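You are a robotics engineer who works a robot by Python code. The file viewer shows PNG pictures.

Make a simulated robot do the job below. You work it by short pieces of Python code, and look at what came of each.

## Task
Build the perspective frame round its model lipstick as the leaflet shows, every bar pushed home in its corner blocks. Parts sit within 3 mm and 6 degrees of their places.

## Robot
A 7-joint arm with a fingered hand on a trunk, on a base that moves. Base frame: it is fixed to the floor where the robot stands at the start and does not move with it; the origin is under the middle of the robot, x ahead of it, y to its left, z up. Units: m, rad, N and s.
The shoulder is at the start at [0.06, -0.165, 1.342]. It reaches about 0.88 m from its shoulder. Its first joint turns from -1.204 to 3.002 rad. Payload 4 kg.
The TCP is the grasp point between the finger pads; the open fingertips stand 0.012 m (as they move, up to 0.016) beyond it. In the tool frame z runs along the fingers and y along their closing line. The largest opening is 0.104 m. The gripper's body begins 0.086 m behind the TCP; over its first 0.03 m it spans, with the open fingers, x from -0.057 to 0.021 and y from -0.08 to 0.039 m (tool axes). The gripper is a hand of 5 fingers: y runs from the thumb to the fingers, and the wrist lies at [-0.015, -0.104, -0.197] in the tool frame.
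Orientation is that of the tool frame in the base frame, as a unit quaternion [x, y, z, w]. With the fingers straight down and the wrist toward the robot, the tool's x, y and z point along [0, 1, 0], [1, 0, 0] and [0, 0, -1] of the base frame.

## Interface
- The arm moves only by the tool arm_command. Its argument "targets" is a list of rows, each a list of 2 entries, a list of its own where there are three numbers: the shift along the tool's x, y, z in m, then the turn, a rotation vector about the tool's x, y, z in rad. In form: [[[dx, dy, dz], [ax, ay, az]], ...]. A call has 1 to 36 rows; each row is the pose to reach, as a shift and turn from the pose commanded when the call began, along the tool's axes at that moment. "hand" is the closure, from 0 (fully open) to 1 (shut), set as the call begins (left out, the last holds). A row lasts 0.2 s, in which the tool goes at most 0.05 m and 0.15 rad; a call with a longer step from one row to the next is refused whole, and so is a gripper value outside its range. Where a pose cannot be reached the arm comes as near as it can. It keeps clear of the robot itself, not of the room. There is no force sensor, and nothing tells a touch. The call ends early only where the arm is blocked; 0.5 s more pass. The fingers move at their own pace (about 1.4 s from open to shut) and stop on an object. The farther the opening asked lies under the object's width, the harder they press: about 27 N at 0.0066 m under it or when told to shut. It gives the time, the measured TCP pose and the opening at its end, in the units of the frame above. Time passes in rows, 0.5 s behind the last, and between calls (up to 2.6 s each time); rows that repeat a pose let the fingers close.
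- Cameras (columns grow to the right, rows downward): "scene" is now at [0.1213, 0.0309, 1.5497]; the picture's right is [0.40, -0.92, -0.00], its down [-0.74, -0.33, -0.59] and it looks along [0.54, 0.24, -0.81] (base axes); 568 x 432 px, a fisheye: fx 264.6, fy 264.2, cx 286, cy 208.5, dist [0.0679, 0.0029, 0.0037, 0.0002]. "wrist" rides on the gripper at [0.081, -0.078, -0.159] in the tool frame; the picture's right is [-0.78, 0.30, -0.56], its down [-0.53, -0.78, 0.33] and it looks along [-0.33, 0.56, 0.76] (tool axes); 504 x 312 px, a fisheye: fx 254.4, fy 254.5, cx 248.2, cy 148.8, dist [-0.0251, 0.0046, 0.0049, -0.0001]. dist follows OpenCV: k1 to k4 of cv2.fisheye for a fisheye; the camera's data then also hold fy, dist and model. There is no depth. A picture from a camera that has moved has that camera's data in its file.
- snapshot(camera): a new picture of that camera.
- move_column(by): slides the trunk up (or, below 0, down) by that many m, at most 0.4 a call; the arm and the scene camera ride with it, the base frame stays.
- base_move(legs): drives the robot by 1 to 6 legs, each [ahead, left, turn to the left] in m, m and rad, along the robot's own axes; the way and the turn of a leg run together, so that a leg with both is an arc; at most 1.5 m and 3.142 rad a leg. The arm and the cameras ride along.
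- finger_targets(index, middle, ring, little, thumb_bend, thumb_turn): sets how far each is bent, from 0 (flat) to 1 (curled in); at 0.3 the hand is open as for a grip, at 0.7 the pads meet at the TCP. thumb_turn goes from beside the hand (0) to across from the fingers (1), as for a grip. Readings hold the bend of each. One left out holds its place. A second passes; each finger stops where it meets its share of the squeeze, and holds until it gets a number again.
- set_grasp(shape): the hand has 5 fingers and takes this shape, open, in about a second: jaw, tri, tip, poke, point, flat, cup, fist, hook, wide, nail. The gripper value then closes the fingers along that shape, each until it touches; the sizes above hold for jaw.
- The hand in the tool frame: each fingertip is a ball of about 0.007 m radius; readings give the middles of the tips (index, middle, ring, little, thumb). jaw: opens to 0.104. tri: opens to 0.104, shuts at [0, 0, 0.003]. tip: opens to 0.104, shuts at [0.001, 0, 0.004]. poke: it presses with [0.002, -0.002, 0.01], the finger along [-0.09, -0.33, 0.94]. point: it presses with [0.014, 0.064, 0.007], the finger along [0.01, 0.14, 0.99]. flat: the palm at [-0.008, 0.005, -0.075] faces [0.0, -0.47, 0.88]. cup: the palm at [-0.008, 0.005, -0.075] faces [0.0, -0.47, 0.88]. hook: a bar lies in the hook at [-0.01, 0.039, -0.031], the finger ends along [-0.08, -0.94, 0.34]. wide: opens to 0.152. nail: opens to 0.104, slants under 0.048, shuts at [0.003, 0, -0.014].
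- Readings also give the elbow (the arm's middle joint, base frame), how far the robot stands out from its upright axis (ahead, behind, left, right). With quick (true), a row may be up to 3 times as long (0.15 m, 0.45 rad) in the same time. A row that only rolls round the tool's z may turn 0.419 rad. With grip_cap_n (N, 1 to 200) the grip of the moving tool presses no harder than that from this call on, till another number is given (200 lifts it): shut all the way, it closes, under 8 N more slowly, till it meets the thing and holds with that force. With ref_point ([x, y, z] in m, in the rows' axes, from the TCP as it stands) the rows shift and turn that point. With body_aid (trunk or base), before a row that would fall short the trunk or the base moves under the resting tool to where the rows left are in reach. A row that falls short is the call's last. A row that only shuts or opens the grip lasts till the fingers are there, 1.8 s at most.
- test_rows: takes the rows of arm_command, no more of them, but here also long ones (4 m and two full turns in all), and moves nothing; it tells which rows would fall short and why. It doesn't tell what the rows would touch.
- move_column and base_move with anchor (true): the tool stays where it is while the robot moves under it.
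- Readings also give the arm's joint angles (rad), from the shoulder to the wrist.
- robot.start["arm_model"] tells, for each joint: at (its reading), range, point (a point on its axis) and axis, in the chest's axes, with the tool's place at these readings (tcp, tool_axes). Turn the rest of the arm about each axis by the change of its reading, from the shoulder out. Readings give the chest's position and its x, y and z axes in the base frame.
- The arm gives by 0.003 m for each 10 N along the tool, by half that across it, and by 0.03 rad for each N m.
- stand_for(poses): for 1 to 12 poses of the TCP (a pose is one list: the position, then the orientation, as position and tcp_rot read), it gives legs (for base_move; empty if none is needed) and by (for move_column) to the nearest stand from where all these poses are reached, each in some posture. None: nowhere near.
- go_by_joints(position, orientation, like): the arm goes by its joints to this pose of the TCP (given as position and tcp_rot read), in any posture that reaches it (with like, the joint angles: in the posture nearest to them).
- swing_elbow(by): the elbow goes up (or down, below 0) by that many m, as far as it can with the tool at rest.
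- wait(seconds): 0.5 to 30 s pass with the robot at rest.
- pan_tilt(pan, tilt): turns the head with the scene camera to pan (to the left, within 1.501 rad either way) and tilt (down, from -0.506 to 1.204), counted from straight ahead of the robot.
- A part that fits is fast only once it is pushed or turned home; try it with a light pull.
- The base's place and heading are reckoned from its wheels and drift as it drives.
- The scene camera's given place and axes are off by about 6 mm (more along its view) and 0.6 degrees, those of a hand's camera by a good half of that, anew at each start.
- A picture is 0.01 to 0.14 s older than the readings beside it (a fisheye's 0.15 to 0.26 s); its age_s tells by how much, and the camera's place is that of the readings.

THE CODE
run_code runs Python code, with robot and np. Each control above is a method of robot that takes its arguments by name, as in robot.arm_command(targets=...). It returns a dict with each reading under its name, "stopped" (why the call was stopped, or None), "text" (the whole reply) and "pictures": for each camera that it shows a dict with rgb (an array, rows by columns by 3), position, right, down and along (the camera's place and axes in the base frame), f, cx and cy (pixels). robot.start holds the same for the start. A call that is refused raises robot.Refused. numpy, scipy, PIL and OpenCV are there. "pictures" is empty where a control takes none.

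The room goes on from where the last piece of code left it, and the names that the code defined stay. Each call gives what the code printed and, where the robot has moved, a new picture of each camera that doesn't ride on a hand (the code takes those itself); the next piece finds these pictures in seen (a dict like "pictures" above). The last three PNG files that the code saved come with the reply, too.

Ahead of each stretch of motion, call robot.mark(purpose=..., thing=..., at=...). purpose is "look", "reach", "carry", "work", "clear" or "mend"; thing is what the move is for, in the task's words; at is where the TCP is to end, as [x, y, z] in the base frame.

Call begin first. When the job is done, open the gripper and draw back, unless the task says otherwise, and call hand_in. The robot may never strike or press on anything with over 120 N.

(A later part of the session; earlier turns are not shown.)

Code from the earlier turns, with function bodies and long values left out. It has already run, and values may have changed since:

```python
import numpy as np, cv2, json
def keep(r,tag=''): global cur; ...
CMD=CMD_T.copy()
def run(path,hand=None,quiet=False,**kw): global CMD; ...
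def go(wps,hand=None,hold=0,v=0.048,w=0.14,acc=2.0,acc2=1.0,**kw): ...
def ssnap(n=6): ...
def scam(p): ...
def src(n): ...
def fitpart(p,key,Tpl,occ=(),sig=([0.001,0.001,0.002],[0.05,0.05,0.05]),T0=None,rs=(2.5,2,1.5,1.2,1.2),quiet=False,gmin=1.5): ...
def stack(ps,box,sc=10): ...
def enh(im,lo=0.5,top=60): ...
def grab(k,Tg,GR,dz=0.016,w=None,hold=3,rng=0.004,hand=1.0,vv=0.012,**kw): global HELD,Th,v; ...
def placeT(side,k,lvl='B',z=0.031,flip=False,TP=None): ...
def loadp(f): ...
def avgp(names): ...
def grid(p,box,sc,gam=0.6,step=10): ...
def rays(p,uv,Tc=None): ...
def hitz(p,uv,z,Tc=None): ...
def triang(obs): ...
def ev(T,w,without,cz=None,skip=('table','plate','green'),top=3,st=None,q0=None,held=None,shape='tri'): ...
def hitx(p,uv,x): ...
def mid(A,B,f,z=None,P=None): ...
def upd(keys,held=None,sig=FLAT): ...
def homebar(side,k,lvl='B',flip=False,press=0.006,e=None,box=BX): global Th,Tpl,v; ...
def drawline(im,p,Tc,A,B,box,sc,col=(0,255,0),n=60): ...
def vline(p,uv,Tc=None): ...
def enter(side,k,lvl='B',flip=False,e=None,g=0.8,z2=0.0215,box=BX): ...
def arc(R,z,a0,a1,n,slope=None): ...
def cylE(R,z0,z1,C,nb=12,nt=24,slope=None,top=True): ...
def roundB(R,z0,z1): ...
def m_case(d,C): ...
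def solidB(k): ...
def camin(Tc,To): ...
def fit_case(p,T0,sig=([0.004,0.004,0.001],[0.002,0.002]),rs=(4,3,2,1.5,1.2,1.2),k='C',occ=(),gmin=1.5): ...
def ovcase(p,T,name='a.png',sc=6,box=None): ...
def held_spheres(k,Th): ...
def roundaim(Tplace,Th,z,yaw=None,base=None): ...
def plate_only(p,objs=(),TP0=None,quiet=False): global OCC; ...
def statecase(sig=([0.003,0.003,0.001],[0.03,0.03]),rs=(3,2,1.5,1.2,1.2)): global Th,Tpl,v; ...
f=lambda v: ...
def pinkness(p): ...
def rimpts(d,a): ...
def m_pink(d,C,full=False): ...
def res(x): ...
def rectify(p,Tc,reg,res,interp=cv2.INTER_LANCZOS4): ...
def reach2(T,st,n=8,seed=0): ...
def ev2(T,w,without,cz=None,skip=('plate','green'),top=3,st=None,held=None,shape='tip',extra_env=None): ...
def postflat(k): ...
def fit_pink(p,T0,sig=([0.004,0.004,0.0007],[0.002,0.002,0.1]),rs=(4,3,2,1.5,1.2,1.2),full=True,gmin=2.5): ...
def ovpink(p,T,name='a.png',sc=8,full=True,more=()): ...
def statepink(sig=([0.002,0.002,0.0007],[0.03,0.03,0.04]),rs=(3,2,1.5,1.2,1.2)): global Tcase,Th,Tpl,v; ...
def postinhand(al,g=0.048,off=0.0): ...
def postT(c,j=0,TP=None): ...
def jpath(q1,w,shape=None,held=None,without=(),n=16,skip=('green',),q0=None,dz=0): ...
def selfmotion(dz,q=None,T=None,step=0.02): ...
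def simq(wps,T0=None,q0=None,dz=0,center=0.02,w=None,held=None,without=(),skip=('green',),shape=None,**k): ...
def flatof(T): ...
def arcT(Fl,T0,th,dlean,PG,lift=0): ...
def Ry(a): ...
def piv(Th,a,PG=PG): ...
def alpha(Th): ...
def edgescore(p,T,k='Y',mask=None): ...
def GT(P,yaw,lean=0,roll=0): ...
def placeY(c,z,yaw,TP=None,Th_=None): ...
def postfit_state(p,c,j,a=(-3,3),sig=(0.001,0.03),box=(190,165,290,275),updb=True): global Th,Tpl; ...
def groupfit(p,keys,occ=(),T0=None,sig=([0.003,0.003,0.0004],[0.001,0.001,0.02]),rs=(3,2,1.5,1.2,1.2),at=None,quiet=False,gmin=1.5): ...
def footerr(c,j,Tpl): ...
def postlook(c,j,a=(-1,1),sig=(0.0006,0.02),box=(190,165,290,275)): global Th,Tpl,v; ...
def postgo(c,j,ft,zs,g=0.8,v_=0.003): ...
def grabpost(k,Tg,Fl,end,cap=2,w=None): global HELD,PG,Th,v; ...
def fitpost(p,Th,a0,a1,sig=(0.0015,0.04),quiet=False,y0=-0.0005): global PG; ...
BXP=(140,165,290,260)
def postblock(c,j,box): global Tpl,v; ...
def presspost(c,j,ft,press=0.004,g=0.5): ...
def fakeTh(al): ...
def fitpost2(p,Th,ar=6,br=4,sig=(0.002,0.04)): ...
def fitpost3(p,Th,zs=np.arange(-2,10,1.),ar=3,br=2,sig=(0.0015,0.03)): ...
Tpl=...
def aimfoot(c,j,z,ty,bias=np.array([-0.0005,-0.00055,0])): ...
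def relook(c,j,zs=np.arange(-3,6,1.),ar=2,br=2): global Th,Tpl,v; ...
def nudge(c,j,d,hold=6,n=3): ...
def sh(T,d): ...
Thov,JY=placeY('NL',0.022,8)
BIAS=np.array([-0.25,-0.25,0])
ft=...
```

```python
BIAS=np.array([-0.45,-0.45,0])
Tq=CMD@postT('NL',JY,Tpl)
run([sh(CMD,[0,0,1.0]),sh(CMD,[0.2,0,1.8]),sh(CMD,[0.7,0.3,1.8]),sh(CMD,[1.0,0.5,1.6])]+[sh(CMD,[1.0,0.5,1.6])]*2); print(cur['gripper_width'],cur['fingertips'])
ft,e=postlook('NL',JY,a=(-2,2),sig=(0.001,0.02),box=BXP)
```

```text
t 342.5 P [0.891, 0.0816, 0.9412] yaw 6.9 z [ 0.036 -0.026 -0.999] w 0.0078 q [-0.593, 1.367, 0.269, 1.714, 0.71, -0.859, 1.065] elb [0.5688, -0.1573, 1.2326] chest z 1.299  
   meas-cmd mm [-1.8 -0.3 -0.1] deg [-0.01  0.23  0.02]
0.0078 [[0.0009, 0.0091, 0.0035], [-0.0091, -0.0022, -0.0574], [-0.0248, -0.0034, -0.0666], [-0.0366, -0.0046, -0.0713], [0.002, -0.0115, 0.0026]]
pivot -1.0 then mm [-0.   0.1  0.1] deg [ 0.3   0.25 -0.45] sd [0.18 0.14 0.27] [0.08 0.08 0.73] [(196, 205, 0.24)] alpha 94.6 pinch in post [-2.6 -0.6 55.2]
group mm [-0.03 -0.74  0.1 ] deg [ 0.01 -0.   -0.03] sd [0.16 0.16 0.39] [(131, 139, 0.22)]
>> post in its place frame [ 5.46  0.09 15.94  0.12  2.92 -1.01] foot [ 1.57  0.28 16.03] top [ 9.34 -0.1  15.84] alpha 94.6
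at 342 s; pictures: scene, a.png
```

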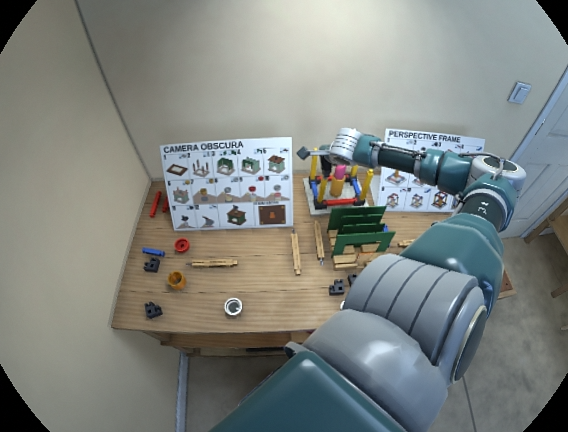

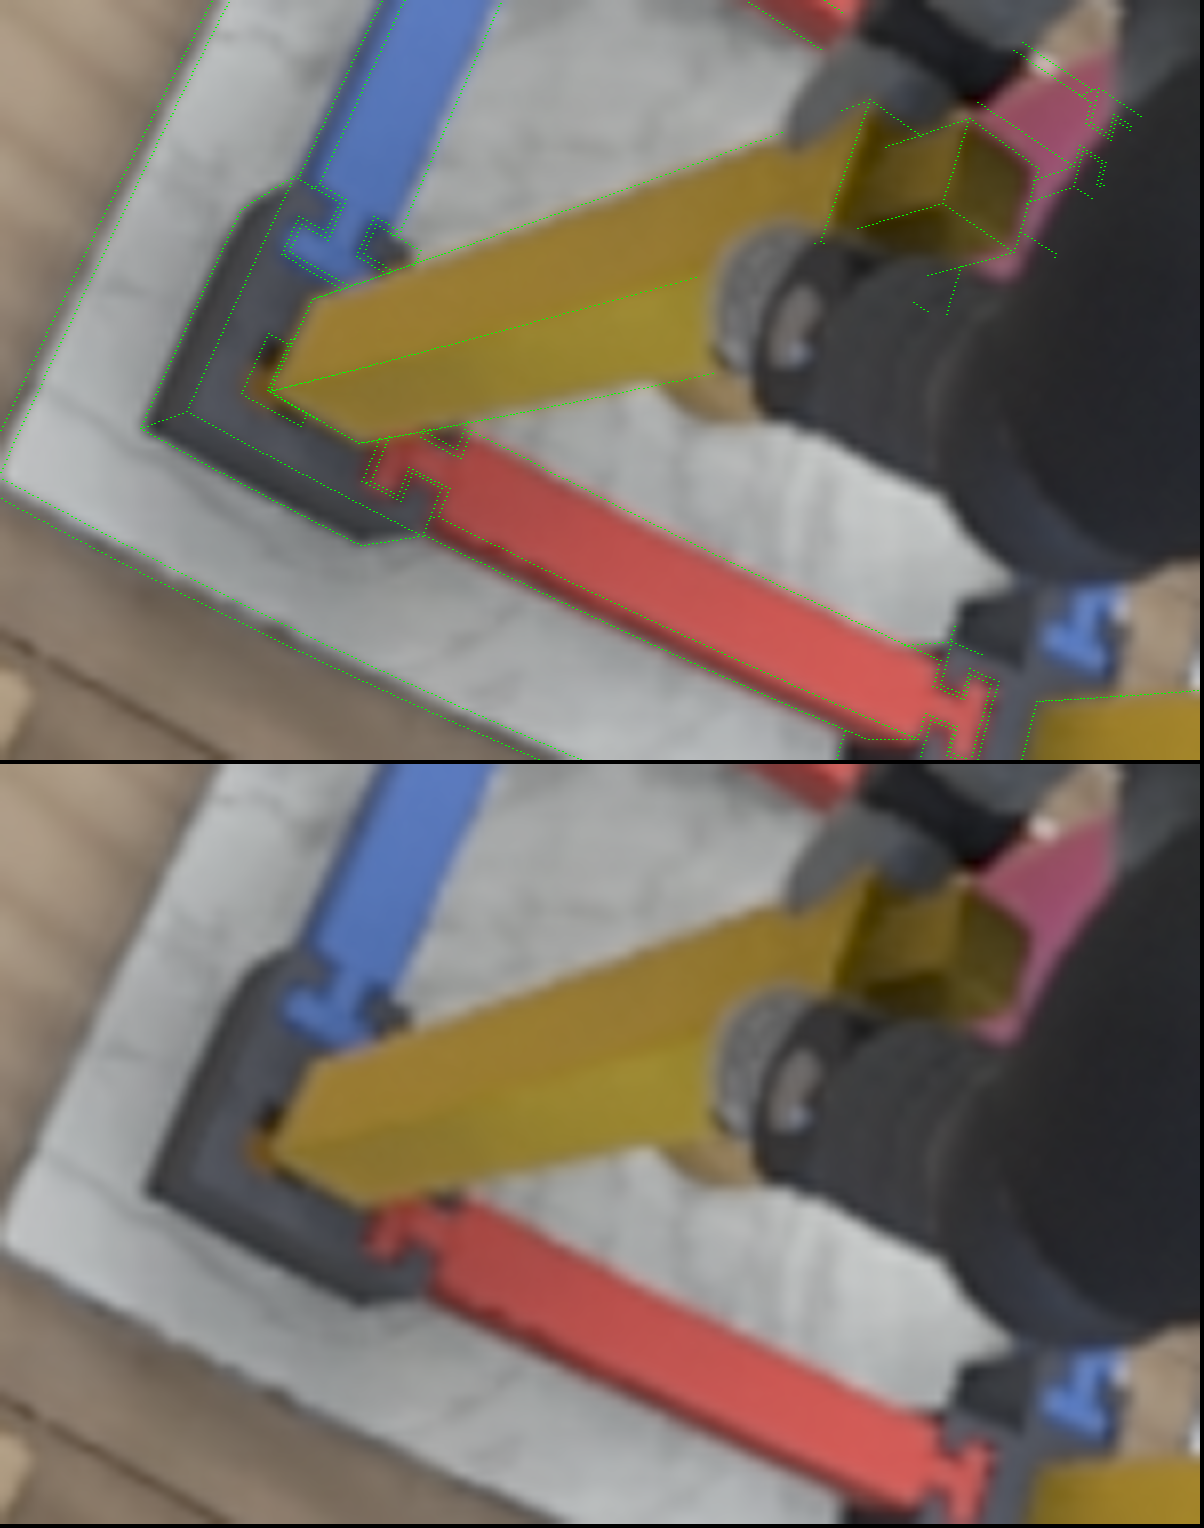

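```python
nudge('NL',JY,[-1.3,-0.45,-1.0],hold=2,n=3); print(cur['gripper_width'],cur['fingertips'])
ft,e=postlook('NL',JY,a=(-2,2),sig=(0.001,0.02),box=BXP)
if np.abs(ft[:2]-BIAS[:2]).max()<0.6:
    nudge('NL',JY,[0,0,-5.5],hold=1,n=4); print(cur['gripper_width'],cur['fingertips'])
    ft,e=relook('NL',JY,zs=np.arange(-1,6,1.),ar=2,br=1)
```

```text
t 343.7 P [0.8907, 0.0828, 0.9397] yaw 6.9 z [ 0.036 -0.026 -0.999] w 0.0078 q [-0.588, 1.37, 0.26, 1.714, 0.709, -0.857, 1.072] elb [0.5693, -0.1583, 1.238] chest z 1.299  
   meas-cmd mm [-1.5 -0.3 -0.6] deg [-0.01  0.23  0.02]
0.0078 [[0.0009, 0.0091, 0.0035], [-0.0091, -0.0022, -0.0574], [-0.0248, -0.0034, -0.0666], [-0.0366, -0.0046, -0.0713], [0.0016, -0.0101, 0.0026]]
pivot -1.0 then mm [ 0.6  0.  -0.8] deg [ 0.02  0.8  -0.2 ] sd [0.17 0.14 0.27] [0.08 0.08 0.7 ] [(187, 198, 0.19)] alpha 94.4 pinch in post [-3.1 -0.5 56.1]
group mm [0.21 0.06 0.03] deg [ 0.   -0.   -0.11] sd [0.16 0.16 0.38] [(134, 140, 0.15)]
>> post in its place frame [ 5.4   0.45 14.43  0.17  2.69 -1.12] foot [ 1.82  0.7  14.51] top [ 8.97  0.19 14.35] alpha 94.4
at 344 s; pictures: scene, a.png
```

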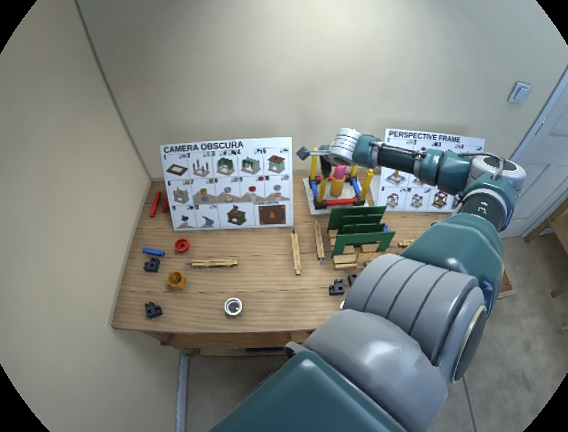

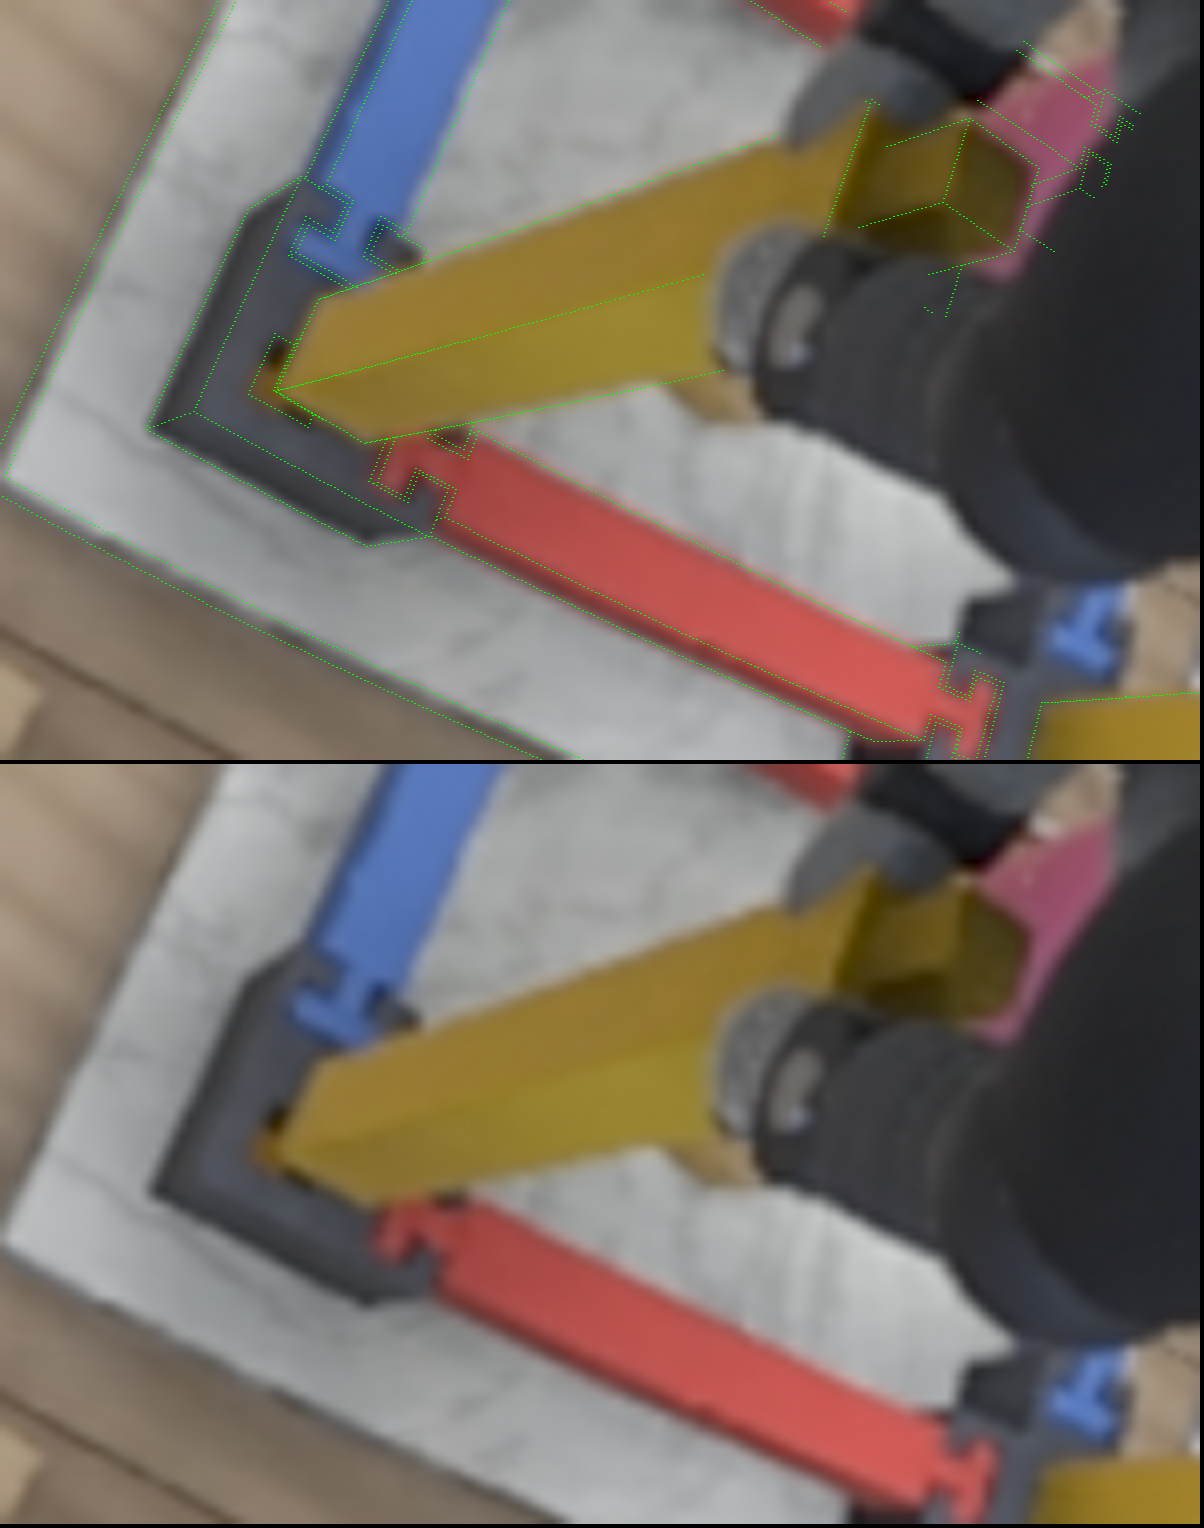

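```python
BIAS=np.array([-0.25,-0.25,0])
nudge('NL',JY,[-1.7,-0.5,-0.4],hold=3,n=3); print(cur['gripper_width'],cur['fingertips'])
ft,e=postlook('NL',JY,a=(-2,2),sig=(0.001,0.02),box=BXP)
if np.abs(ft[:2]-BIAS[:2]).max()<0.6:
    nudge('NL',JY,[0,0,-5.5],hold=1,n=4); print(cur['gripper_width'],cur['fingertips'])
    ft,e=relook('NL',JY,zs=np.arange(-1,6,1.),ar=2,br=1)
```

```text
t 345.0 P [0.8886, 0.086, 0.94] yaw 6.9 z [ 0.036 -0.026 -0.999] w 0.0078 q [-0.586, 1.384, 0.241, 1.716, 0.703, -0.85, 1.094] elb [0.5699, -0.1551, 1.2438] chest z 1.3001  
   meas-cmd mm [-2.8  1.3  0.1] deg [-0.01  0.23  0.02]
0.0078 [[0.0009, 0.0091, 0.0035], [-0.0091, -0.0022, -0.0574], [-0.0248, -0.0034, -0.0666], [-0.0366, -0.0046, -0.0713], [0.0016, -0.0101, 0.0026]]
pivot -1.0 then mm [0.2 0.1 0.2] deg [ 0.14  0.15 -0.2 ] sd [0.17 0.14 0.28] [0.08 0.09 0.73] [(187, 196, 0.25)] alpha 93.5 pinch in post [-3.3 -0.6 55.9]
group mm [-0.63  0.07  0.06] deg [ 0.    0.   -0.01] sd [0.16 0.16 0.39] [(132, 139, 0.18)]
>> post in its place frame [ 4.41  0.19 14.25  0.28  1.86 -1.47] foot [ 1.94  0.58 14.29] top [ 6.89 -0.21 14.21] alpha 93.5
at 345 s; pictures: scene, a.png
```

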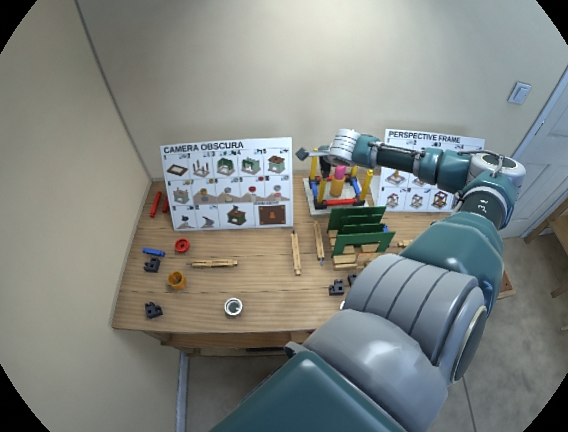

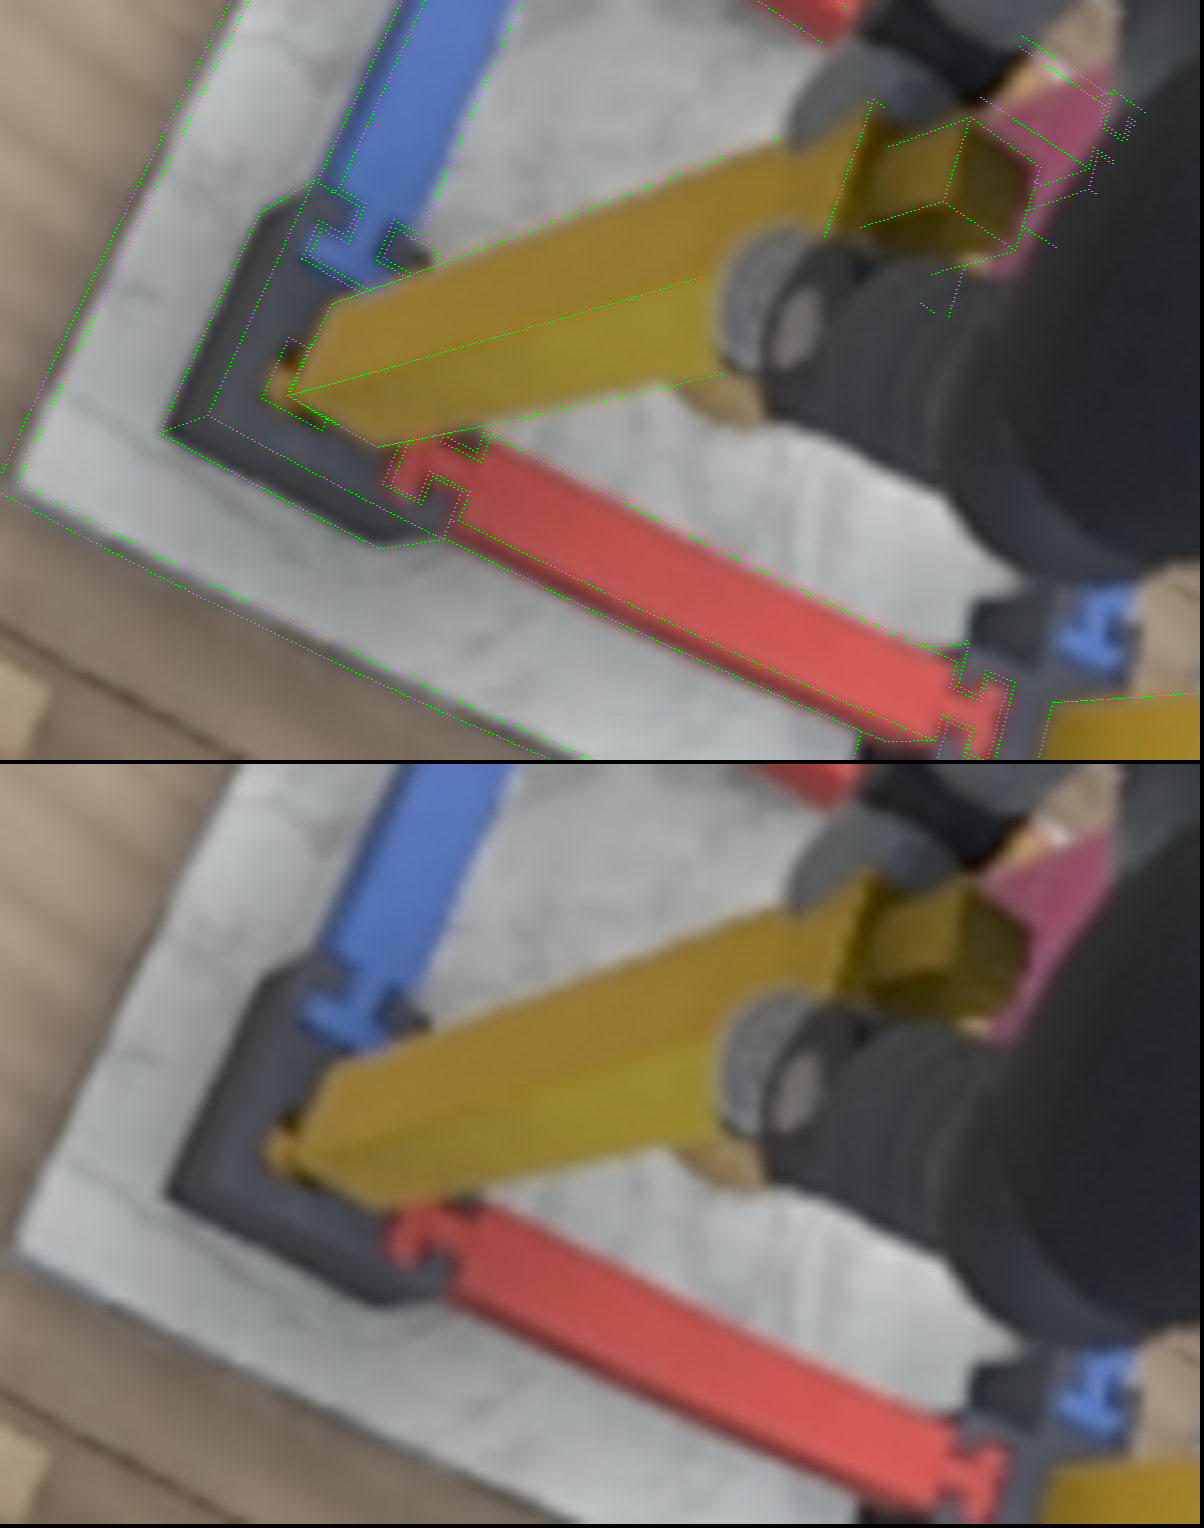

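```python
nudge('NL',JY,[-0.3,-0.1,1.5],hold=4,n=2); print(cur['gripper_width'],cur['fingertips'])
ft,e=postlook('NL',JY,a=(-2,2),sig=(0.001,0.02),box=BXP)
```

```text
t 346.3 P [0.8882, 0.0859, 0.9403] yaw 6.9 z [ 0.036 -0.026 -0.999] w 0.0078 q [-0.59, 1.381, 0.248, 1.719, 0.703, -0.853, 1.091] elb [0.5698, -0.1588, 1.238] chest z 1.3001  
   meas-cmd mm [-3.1  0.9 -1.1] deg [-0.01  0.23  0.02]
0.0078 [[0.0009, 0.0091, 0.0035], [-0.0091, -0.0022, -0.0574], [-0.0248, -0.0034, -0.0666], [-0.0366, -0.0046, -0.0713], [0.0016, -0.0101, 0.0026]]
pivot 0.0 then mm [ 0.1  0.  -0.2] deg [0.19 0.06 0.58] sd [0.17 0.14 0.28] [0.08 0.09 0.71] [(185, 194, 0.23)] alpha 93.6 pinch in post [-3.4 -0.5 56.1]
group mm [-0.41 -0.02  0.12] deg [0.   0.   0.06] sd [0.17 0.16 0.38] [(131, 139, 0.23)]
>> post in its place frame [ 4.4  -0.24 14.26  0.47  1.92 -0.97] foot [ 1.85  0.4  14.3 ] top [ 6.94 -0.89 14.21] alpha 93.6
at 346 s; pictures: scene, a.png
```

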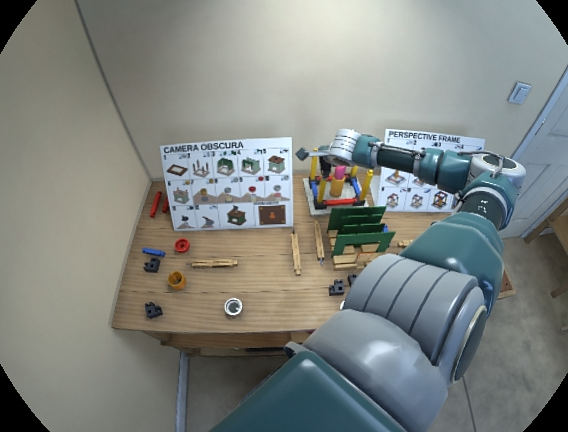

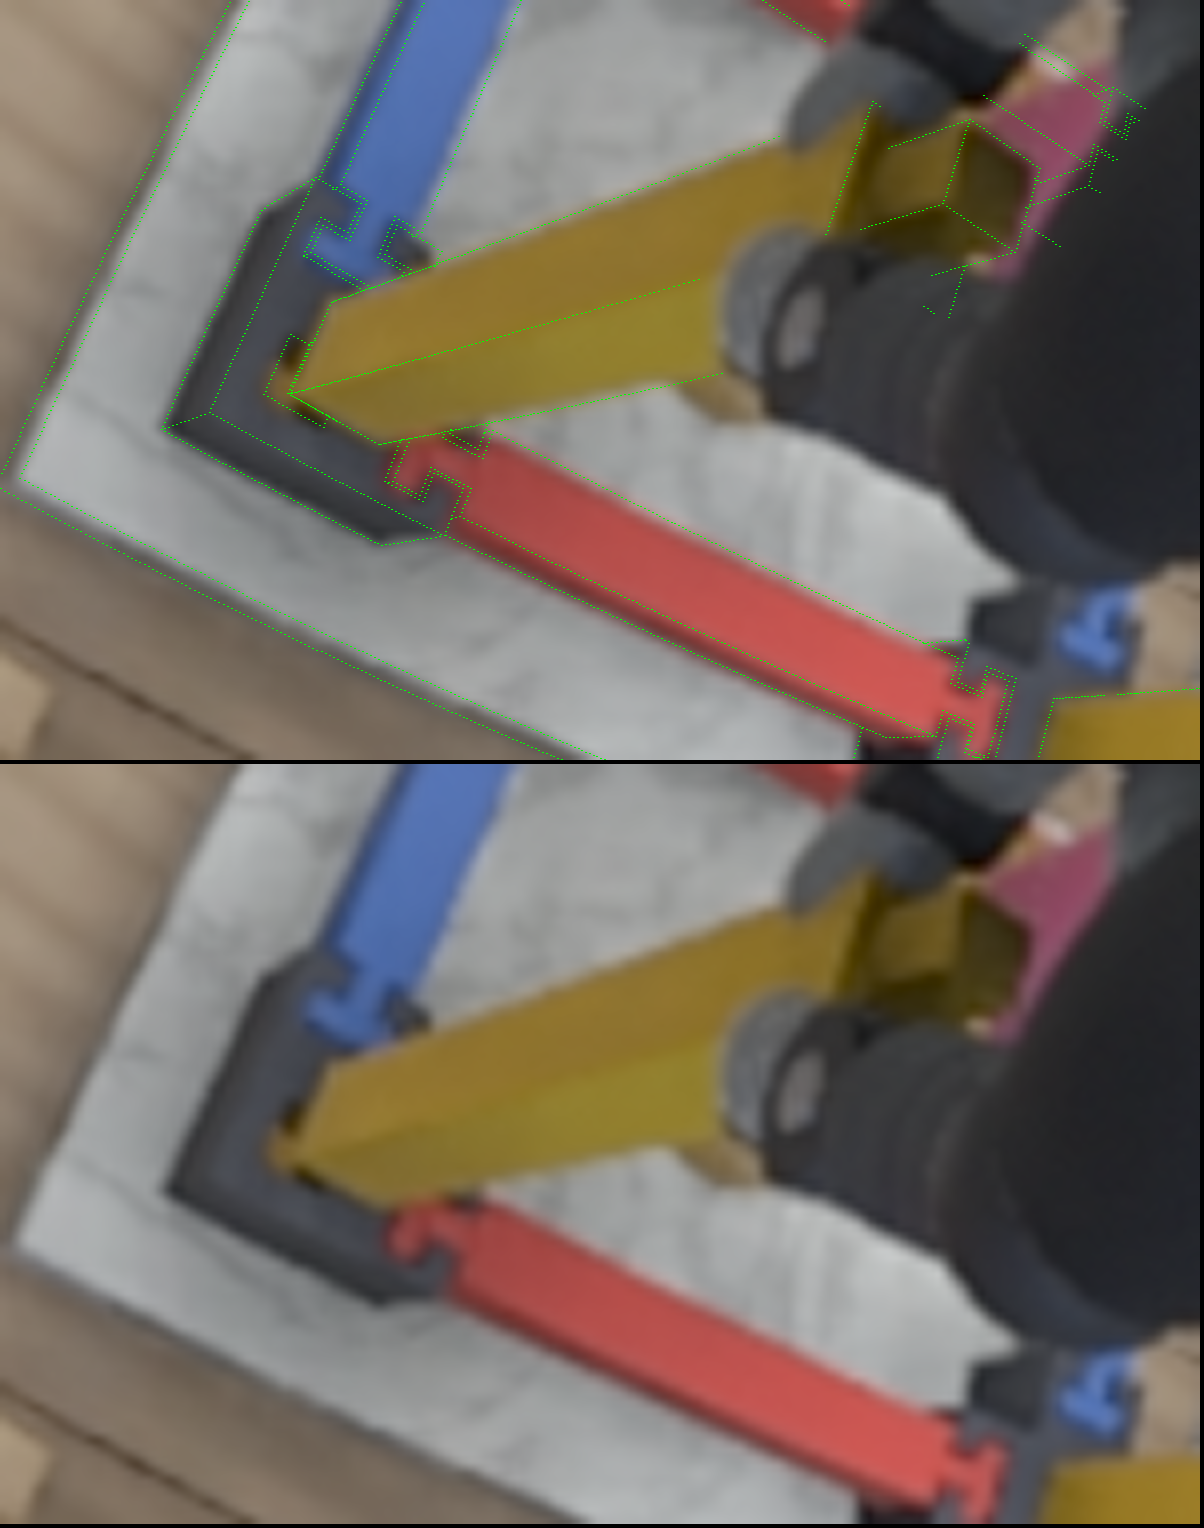

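```python
nudge('NL',JY,[0,0,1.5],hold=4,n=2); print(cur['gripper_width'],cur['fingertips'])
ft,e=postlook('NL',JY,a=(-2,2),sig=(0.001,0.02),box=BXP)
```

```text
t 347.6 P [0.8888, 0.0865, 0.9416] yaw 6.9 z [ 0.036 -0.026 -0.999] w 0.0078 q [-0.59, 1.382, 0.253, 1.721, 0.707, -0.859, 1.089] elb [0.5699, -0.1567, 1.242] chest z 1.3016  
   meas-cmd mm [-2.5  1.5 -1.3] deg [-0.01  0.23  0.02]
0.0078 [[0.0009, 0.0091, 0.0035], [-0.0091, -0.0022, -0.0574], [-0.0248, -0.0034, -0.0666], [-0.0366, -0.0046, -0.0713], [0.0016, -0.0101, 0.0026]]
pivot 0.0 then mm [-0.   0.1  0. ] deg [-0.39  0.67  0.68] sd [0.17 0.14 0.28] [0.08 0.08 0.69] [(190, 198, 0.21)] alpha 94.3 pinch in post [-3.4 -0.6 56.1]
group mm [-0.24  0.65  0.09] deg [0.01 0.   0.08] sd [0.17 0.17 0.38] [(128, 137, 0.22)]
>> post in its place frame [ 3.   -0.04 15.35  0.14  2.55 -0.3 ] foot [-0.4   0.15 15.43] top [ 6.39 -0.23 15.28] alpha 94.3
at 348 s; pictures: scene, a.png
```

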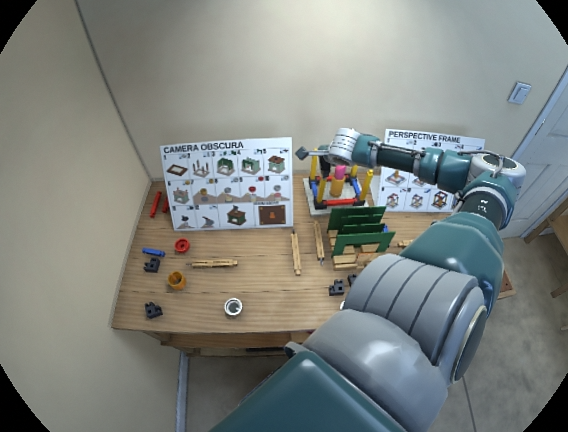

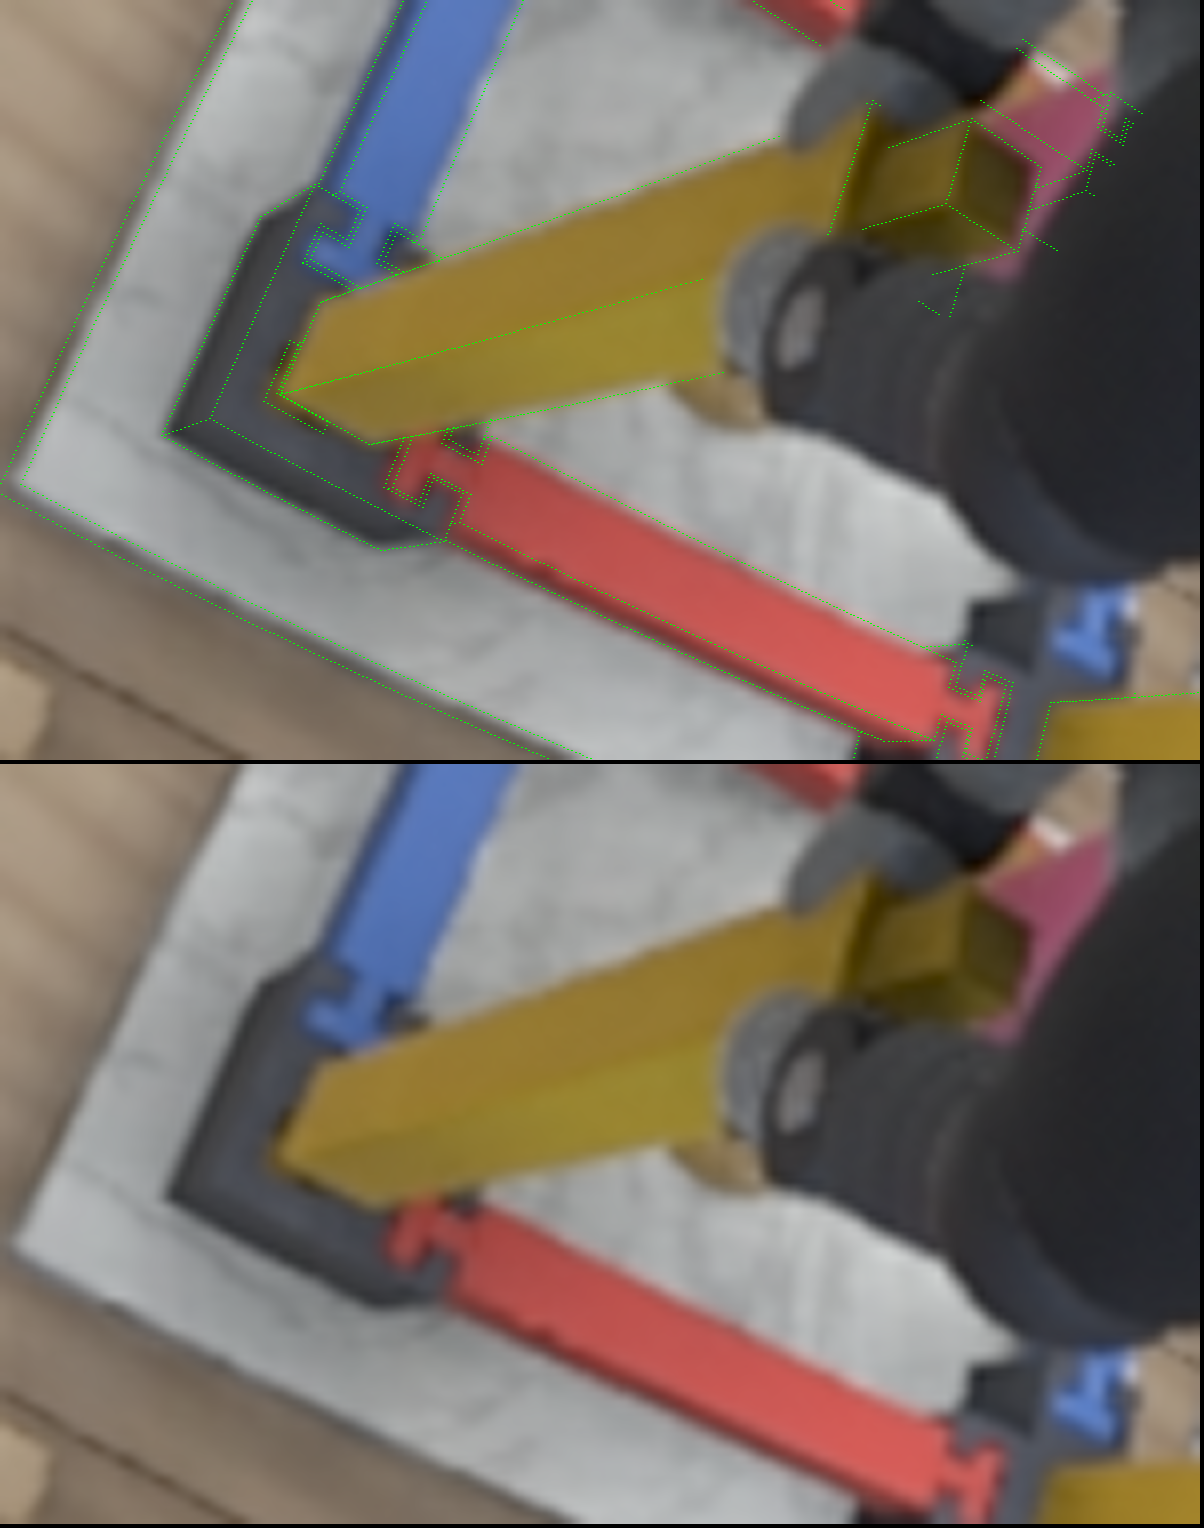

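```python
nudge('NL',JY,[0,-0.15,-5.5],hold=1,n=4); print(cur['gripper_width'],cur['fingertips'])
ft,e=relook('NL',JY,zs=np.arange(-1,6,1.),ar=2,br=1)
```

```text
t 348.7 P [0.8889, 0.0849, 0.9358] yaw 6.9 z [ 0.036 -0.026 -0.999] w 0.0078 q [-0.581, 1.379, 0.232, 1.717, 0.695, -0.85, 1.1] elb [0.5708, -0.1577, 1.242] chest z 1.3016  
   meas-cmd mm [-2.3 -0.1 -1.6] deg [-0.01  0.23  0.02]
0.0078 [[0.0009, 0.0091, 0.0035], [-0.0091, -0.0022, -0.0574], [-0.0248, -0.0034, -0.0666], [-0.0366, -0.0046, -0.0713], [0.0016, -0.0101, 0.0026]]
[4.16 0.   0.   0.  ]
pivot 0.0 then mm [-0.   0.1 -0.1] deg [-0.24  0.57  0.99] sd [0.18 0.14 0.29] [0.08 0.09 0.78] [(192, 201, 0.24)] alpha 94.8 pinch in post [-3.4 -0.6 56.2]
group mm [-0.78  0.    0.03] deg [0.   0.   0.05] sd [0.17 0.17 0.38] [(118, 130, 0.19)]
>> post in its place frame [ 3.57 -0.53 10.06 -0.08  3.12  0.74] foot [-0.58 -0.65 10.18] top [ 7.72 -0.4   9.95] alpha 94.8
at 349 s; pictures: scene, a.png
```

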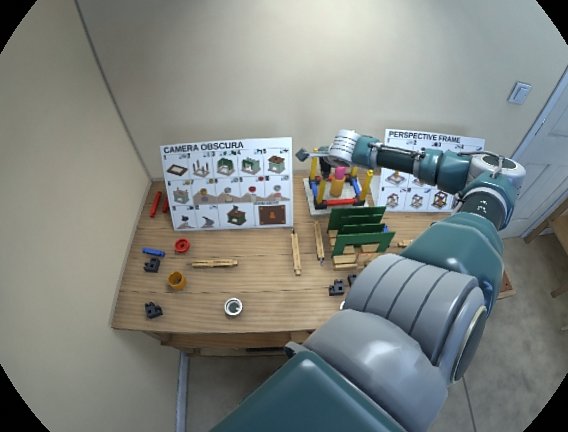

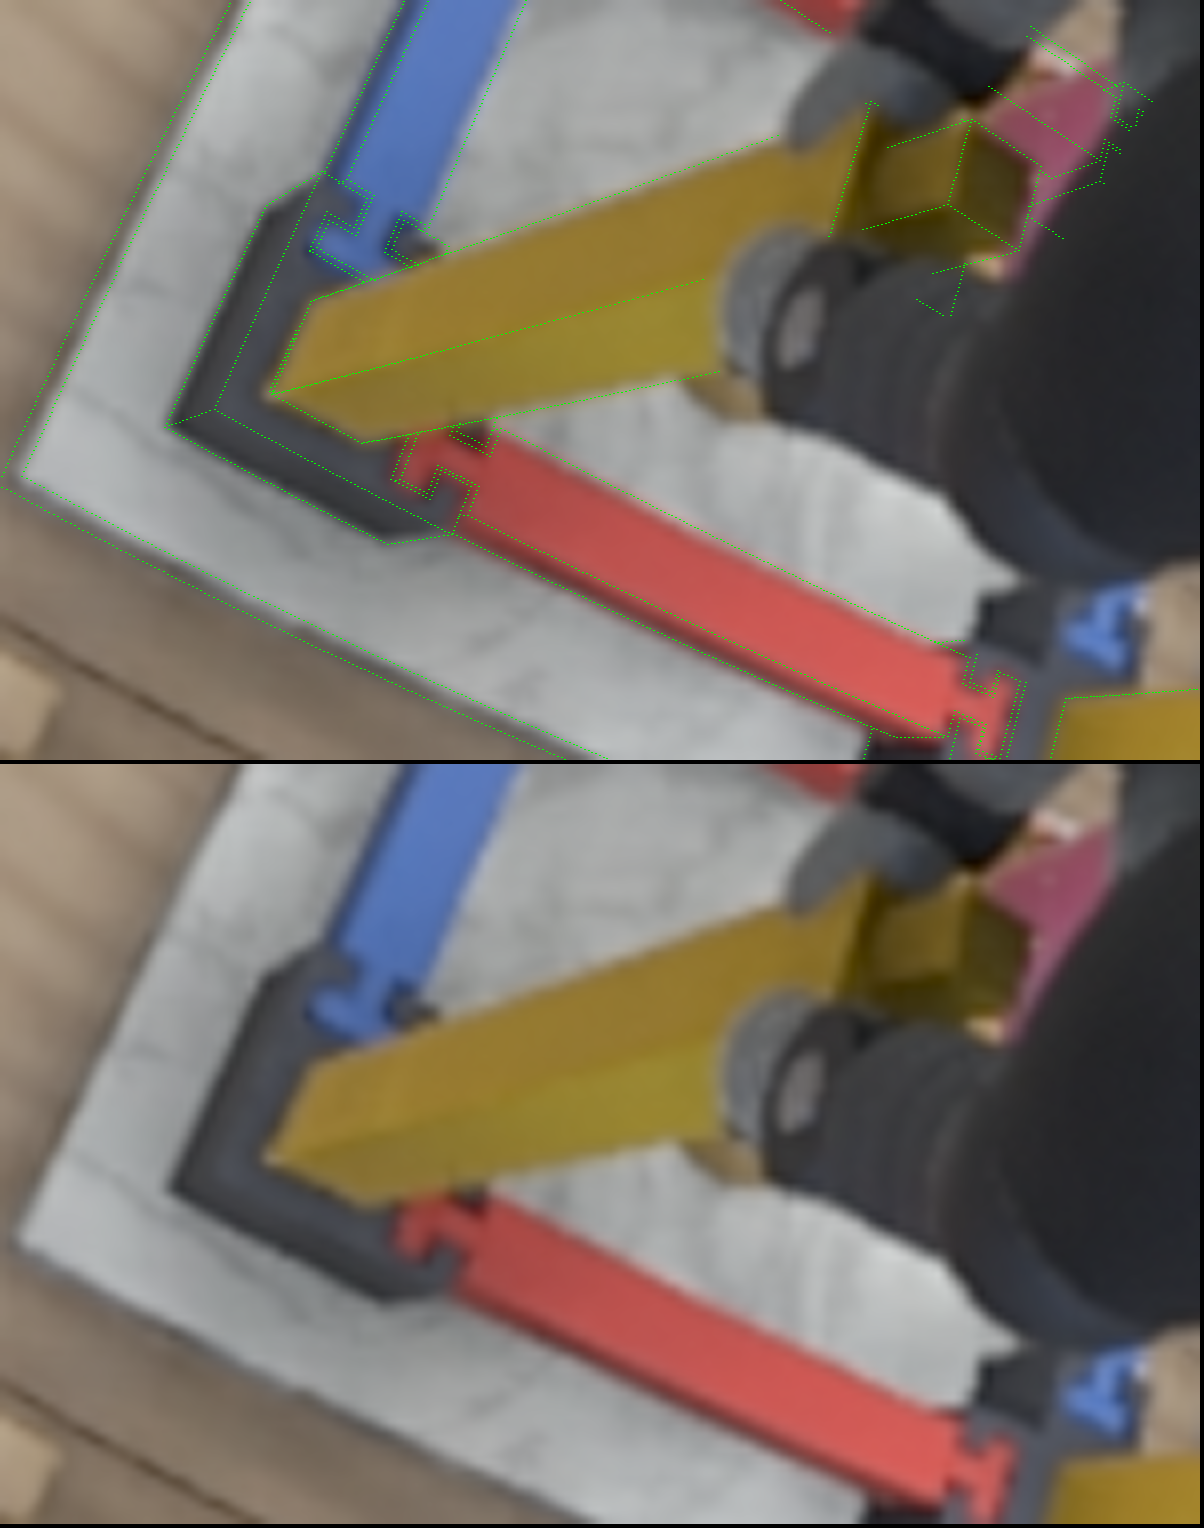

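```python
Tq=CMD@postT('NL',JY,Tpl)
go([(sh(CMD,[-0.6,0.2,-8]),0.003),(sh(CMD,[-7.0,0.2,-11.0]),0.003)],acc=0.5,acc2=0.5,hold=1); print(cur['gripper_width'],cur['fingertips'])
ft,e=relook('NL',JY,zs=np.arange(-1,5,1.),ar=5,br=1)
```

```text
t 350.4 P [0.8892, 0.0924, 0.9278] yaw 6.8 z [ 0.04  -0.027 -0.999] w 0.0078 q [-0.449, 1.412, 0.052, 1.698, 0.674, -0.822, 1.162] elb [0.5768, -0.1506, 1.2456] chest z 1.2995  
   meas-cmd mm [-1.3  0.5  1.4] deg [-0.07 -0.02 -0.07]
0.0078 [[0.0009, 0.0091, 0.0035], [-0.0091, -0.0022, -0.0574], [-0.0248, -0.0034, -0.0666], [-0.0366, -0.0046, -0.0713], [0.0016, -0.0101, 0.0026]]
[ 4.15 -3.    0.    0.  ]
pivot 0.0 then mm [0.  0.1 0.6] deg [-0.41  0.04  0.49] sd [0.17 0.14 0.3 ] [0.08 0.08 0.8 ] [(186, 197, 0.22)] alpha 91.9 pinch in post [-3.4 -0.6 55.6]
group mm [0.96 0.63 0.16] deg [0.   0.   0.15] sd [0.17 0.17 0.38] [(124, 136, 0.23)]
>> post in its place frame [-0.74 -0.27  2.24 -0.39  0.08  1.03] foot [-0.85 -0.78  2.24] top [-0.64  0.25  2.24] alpha 91.9
at 350 s; pictures: scene, a.png
```

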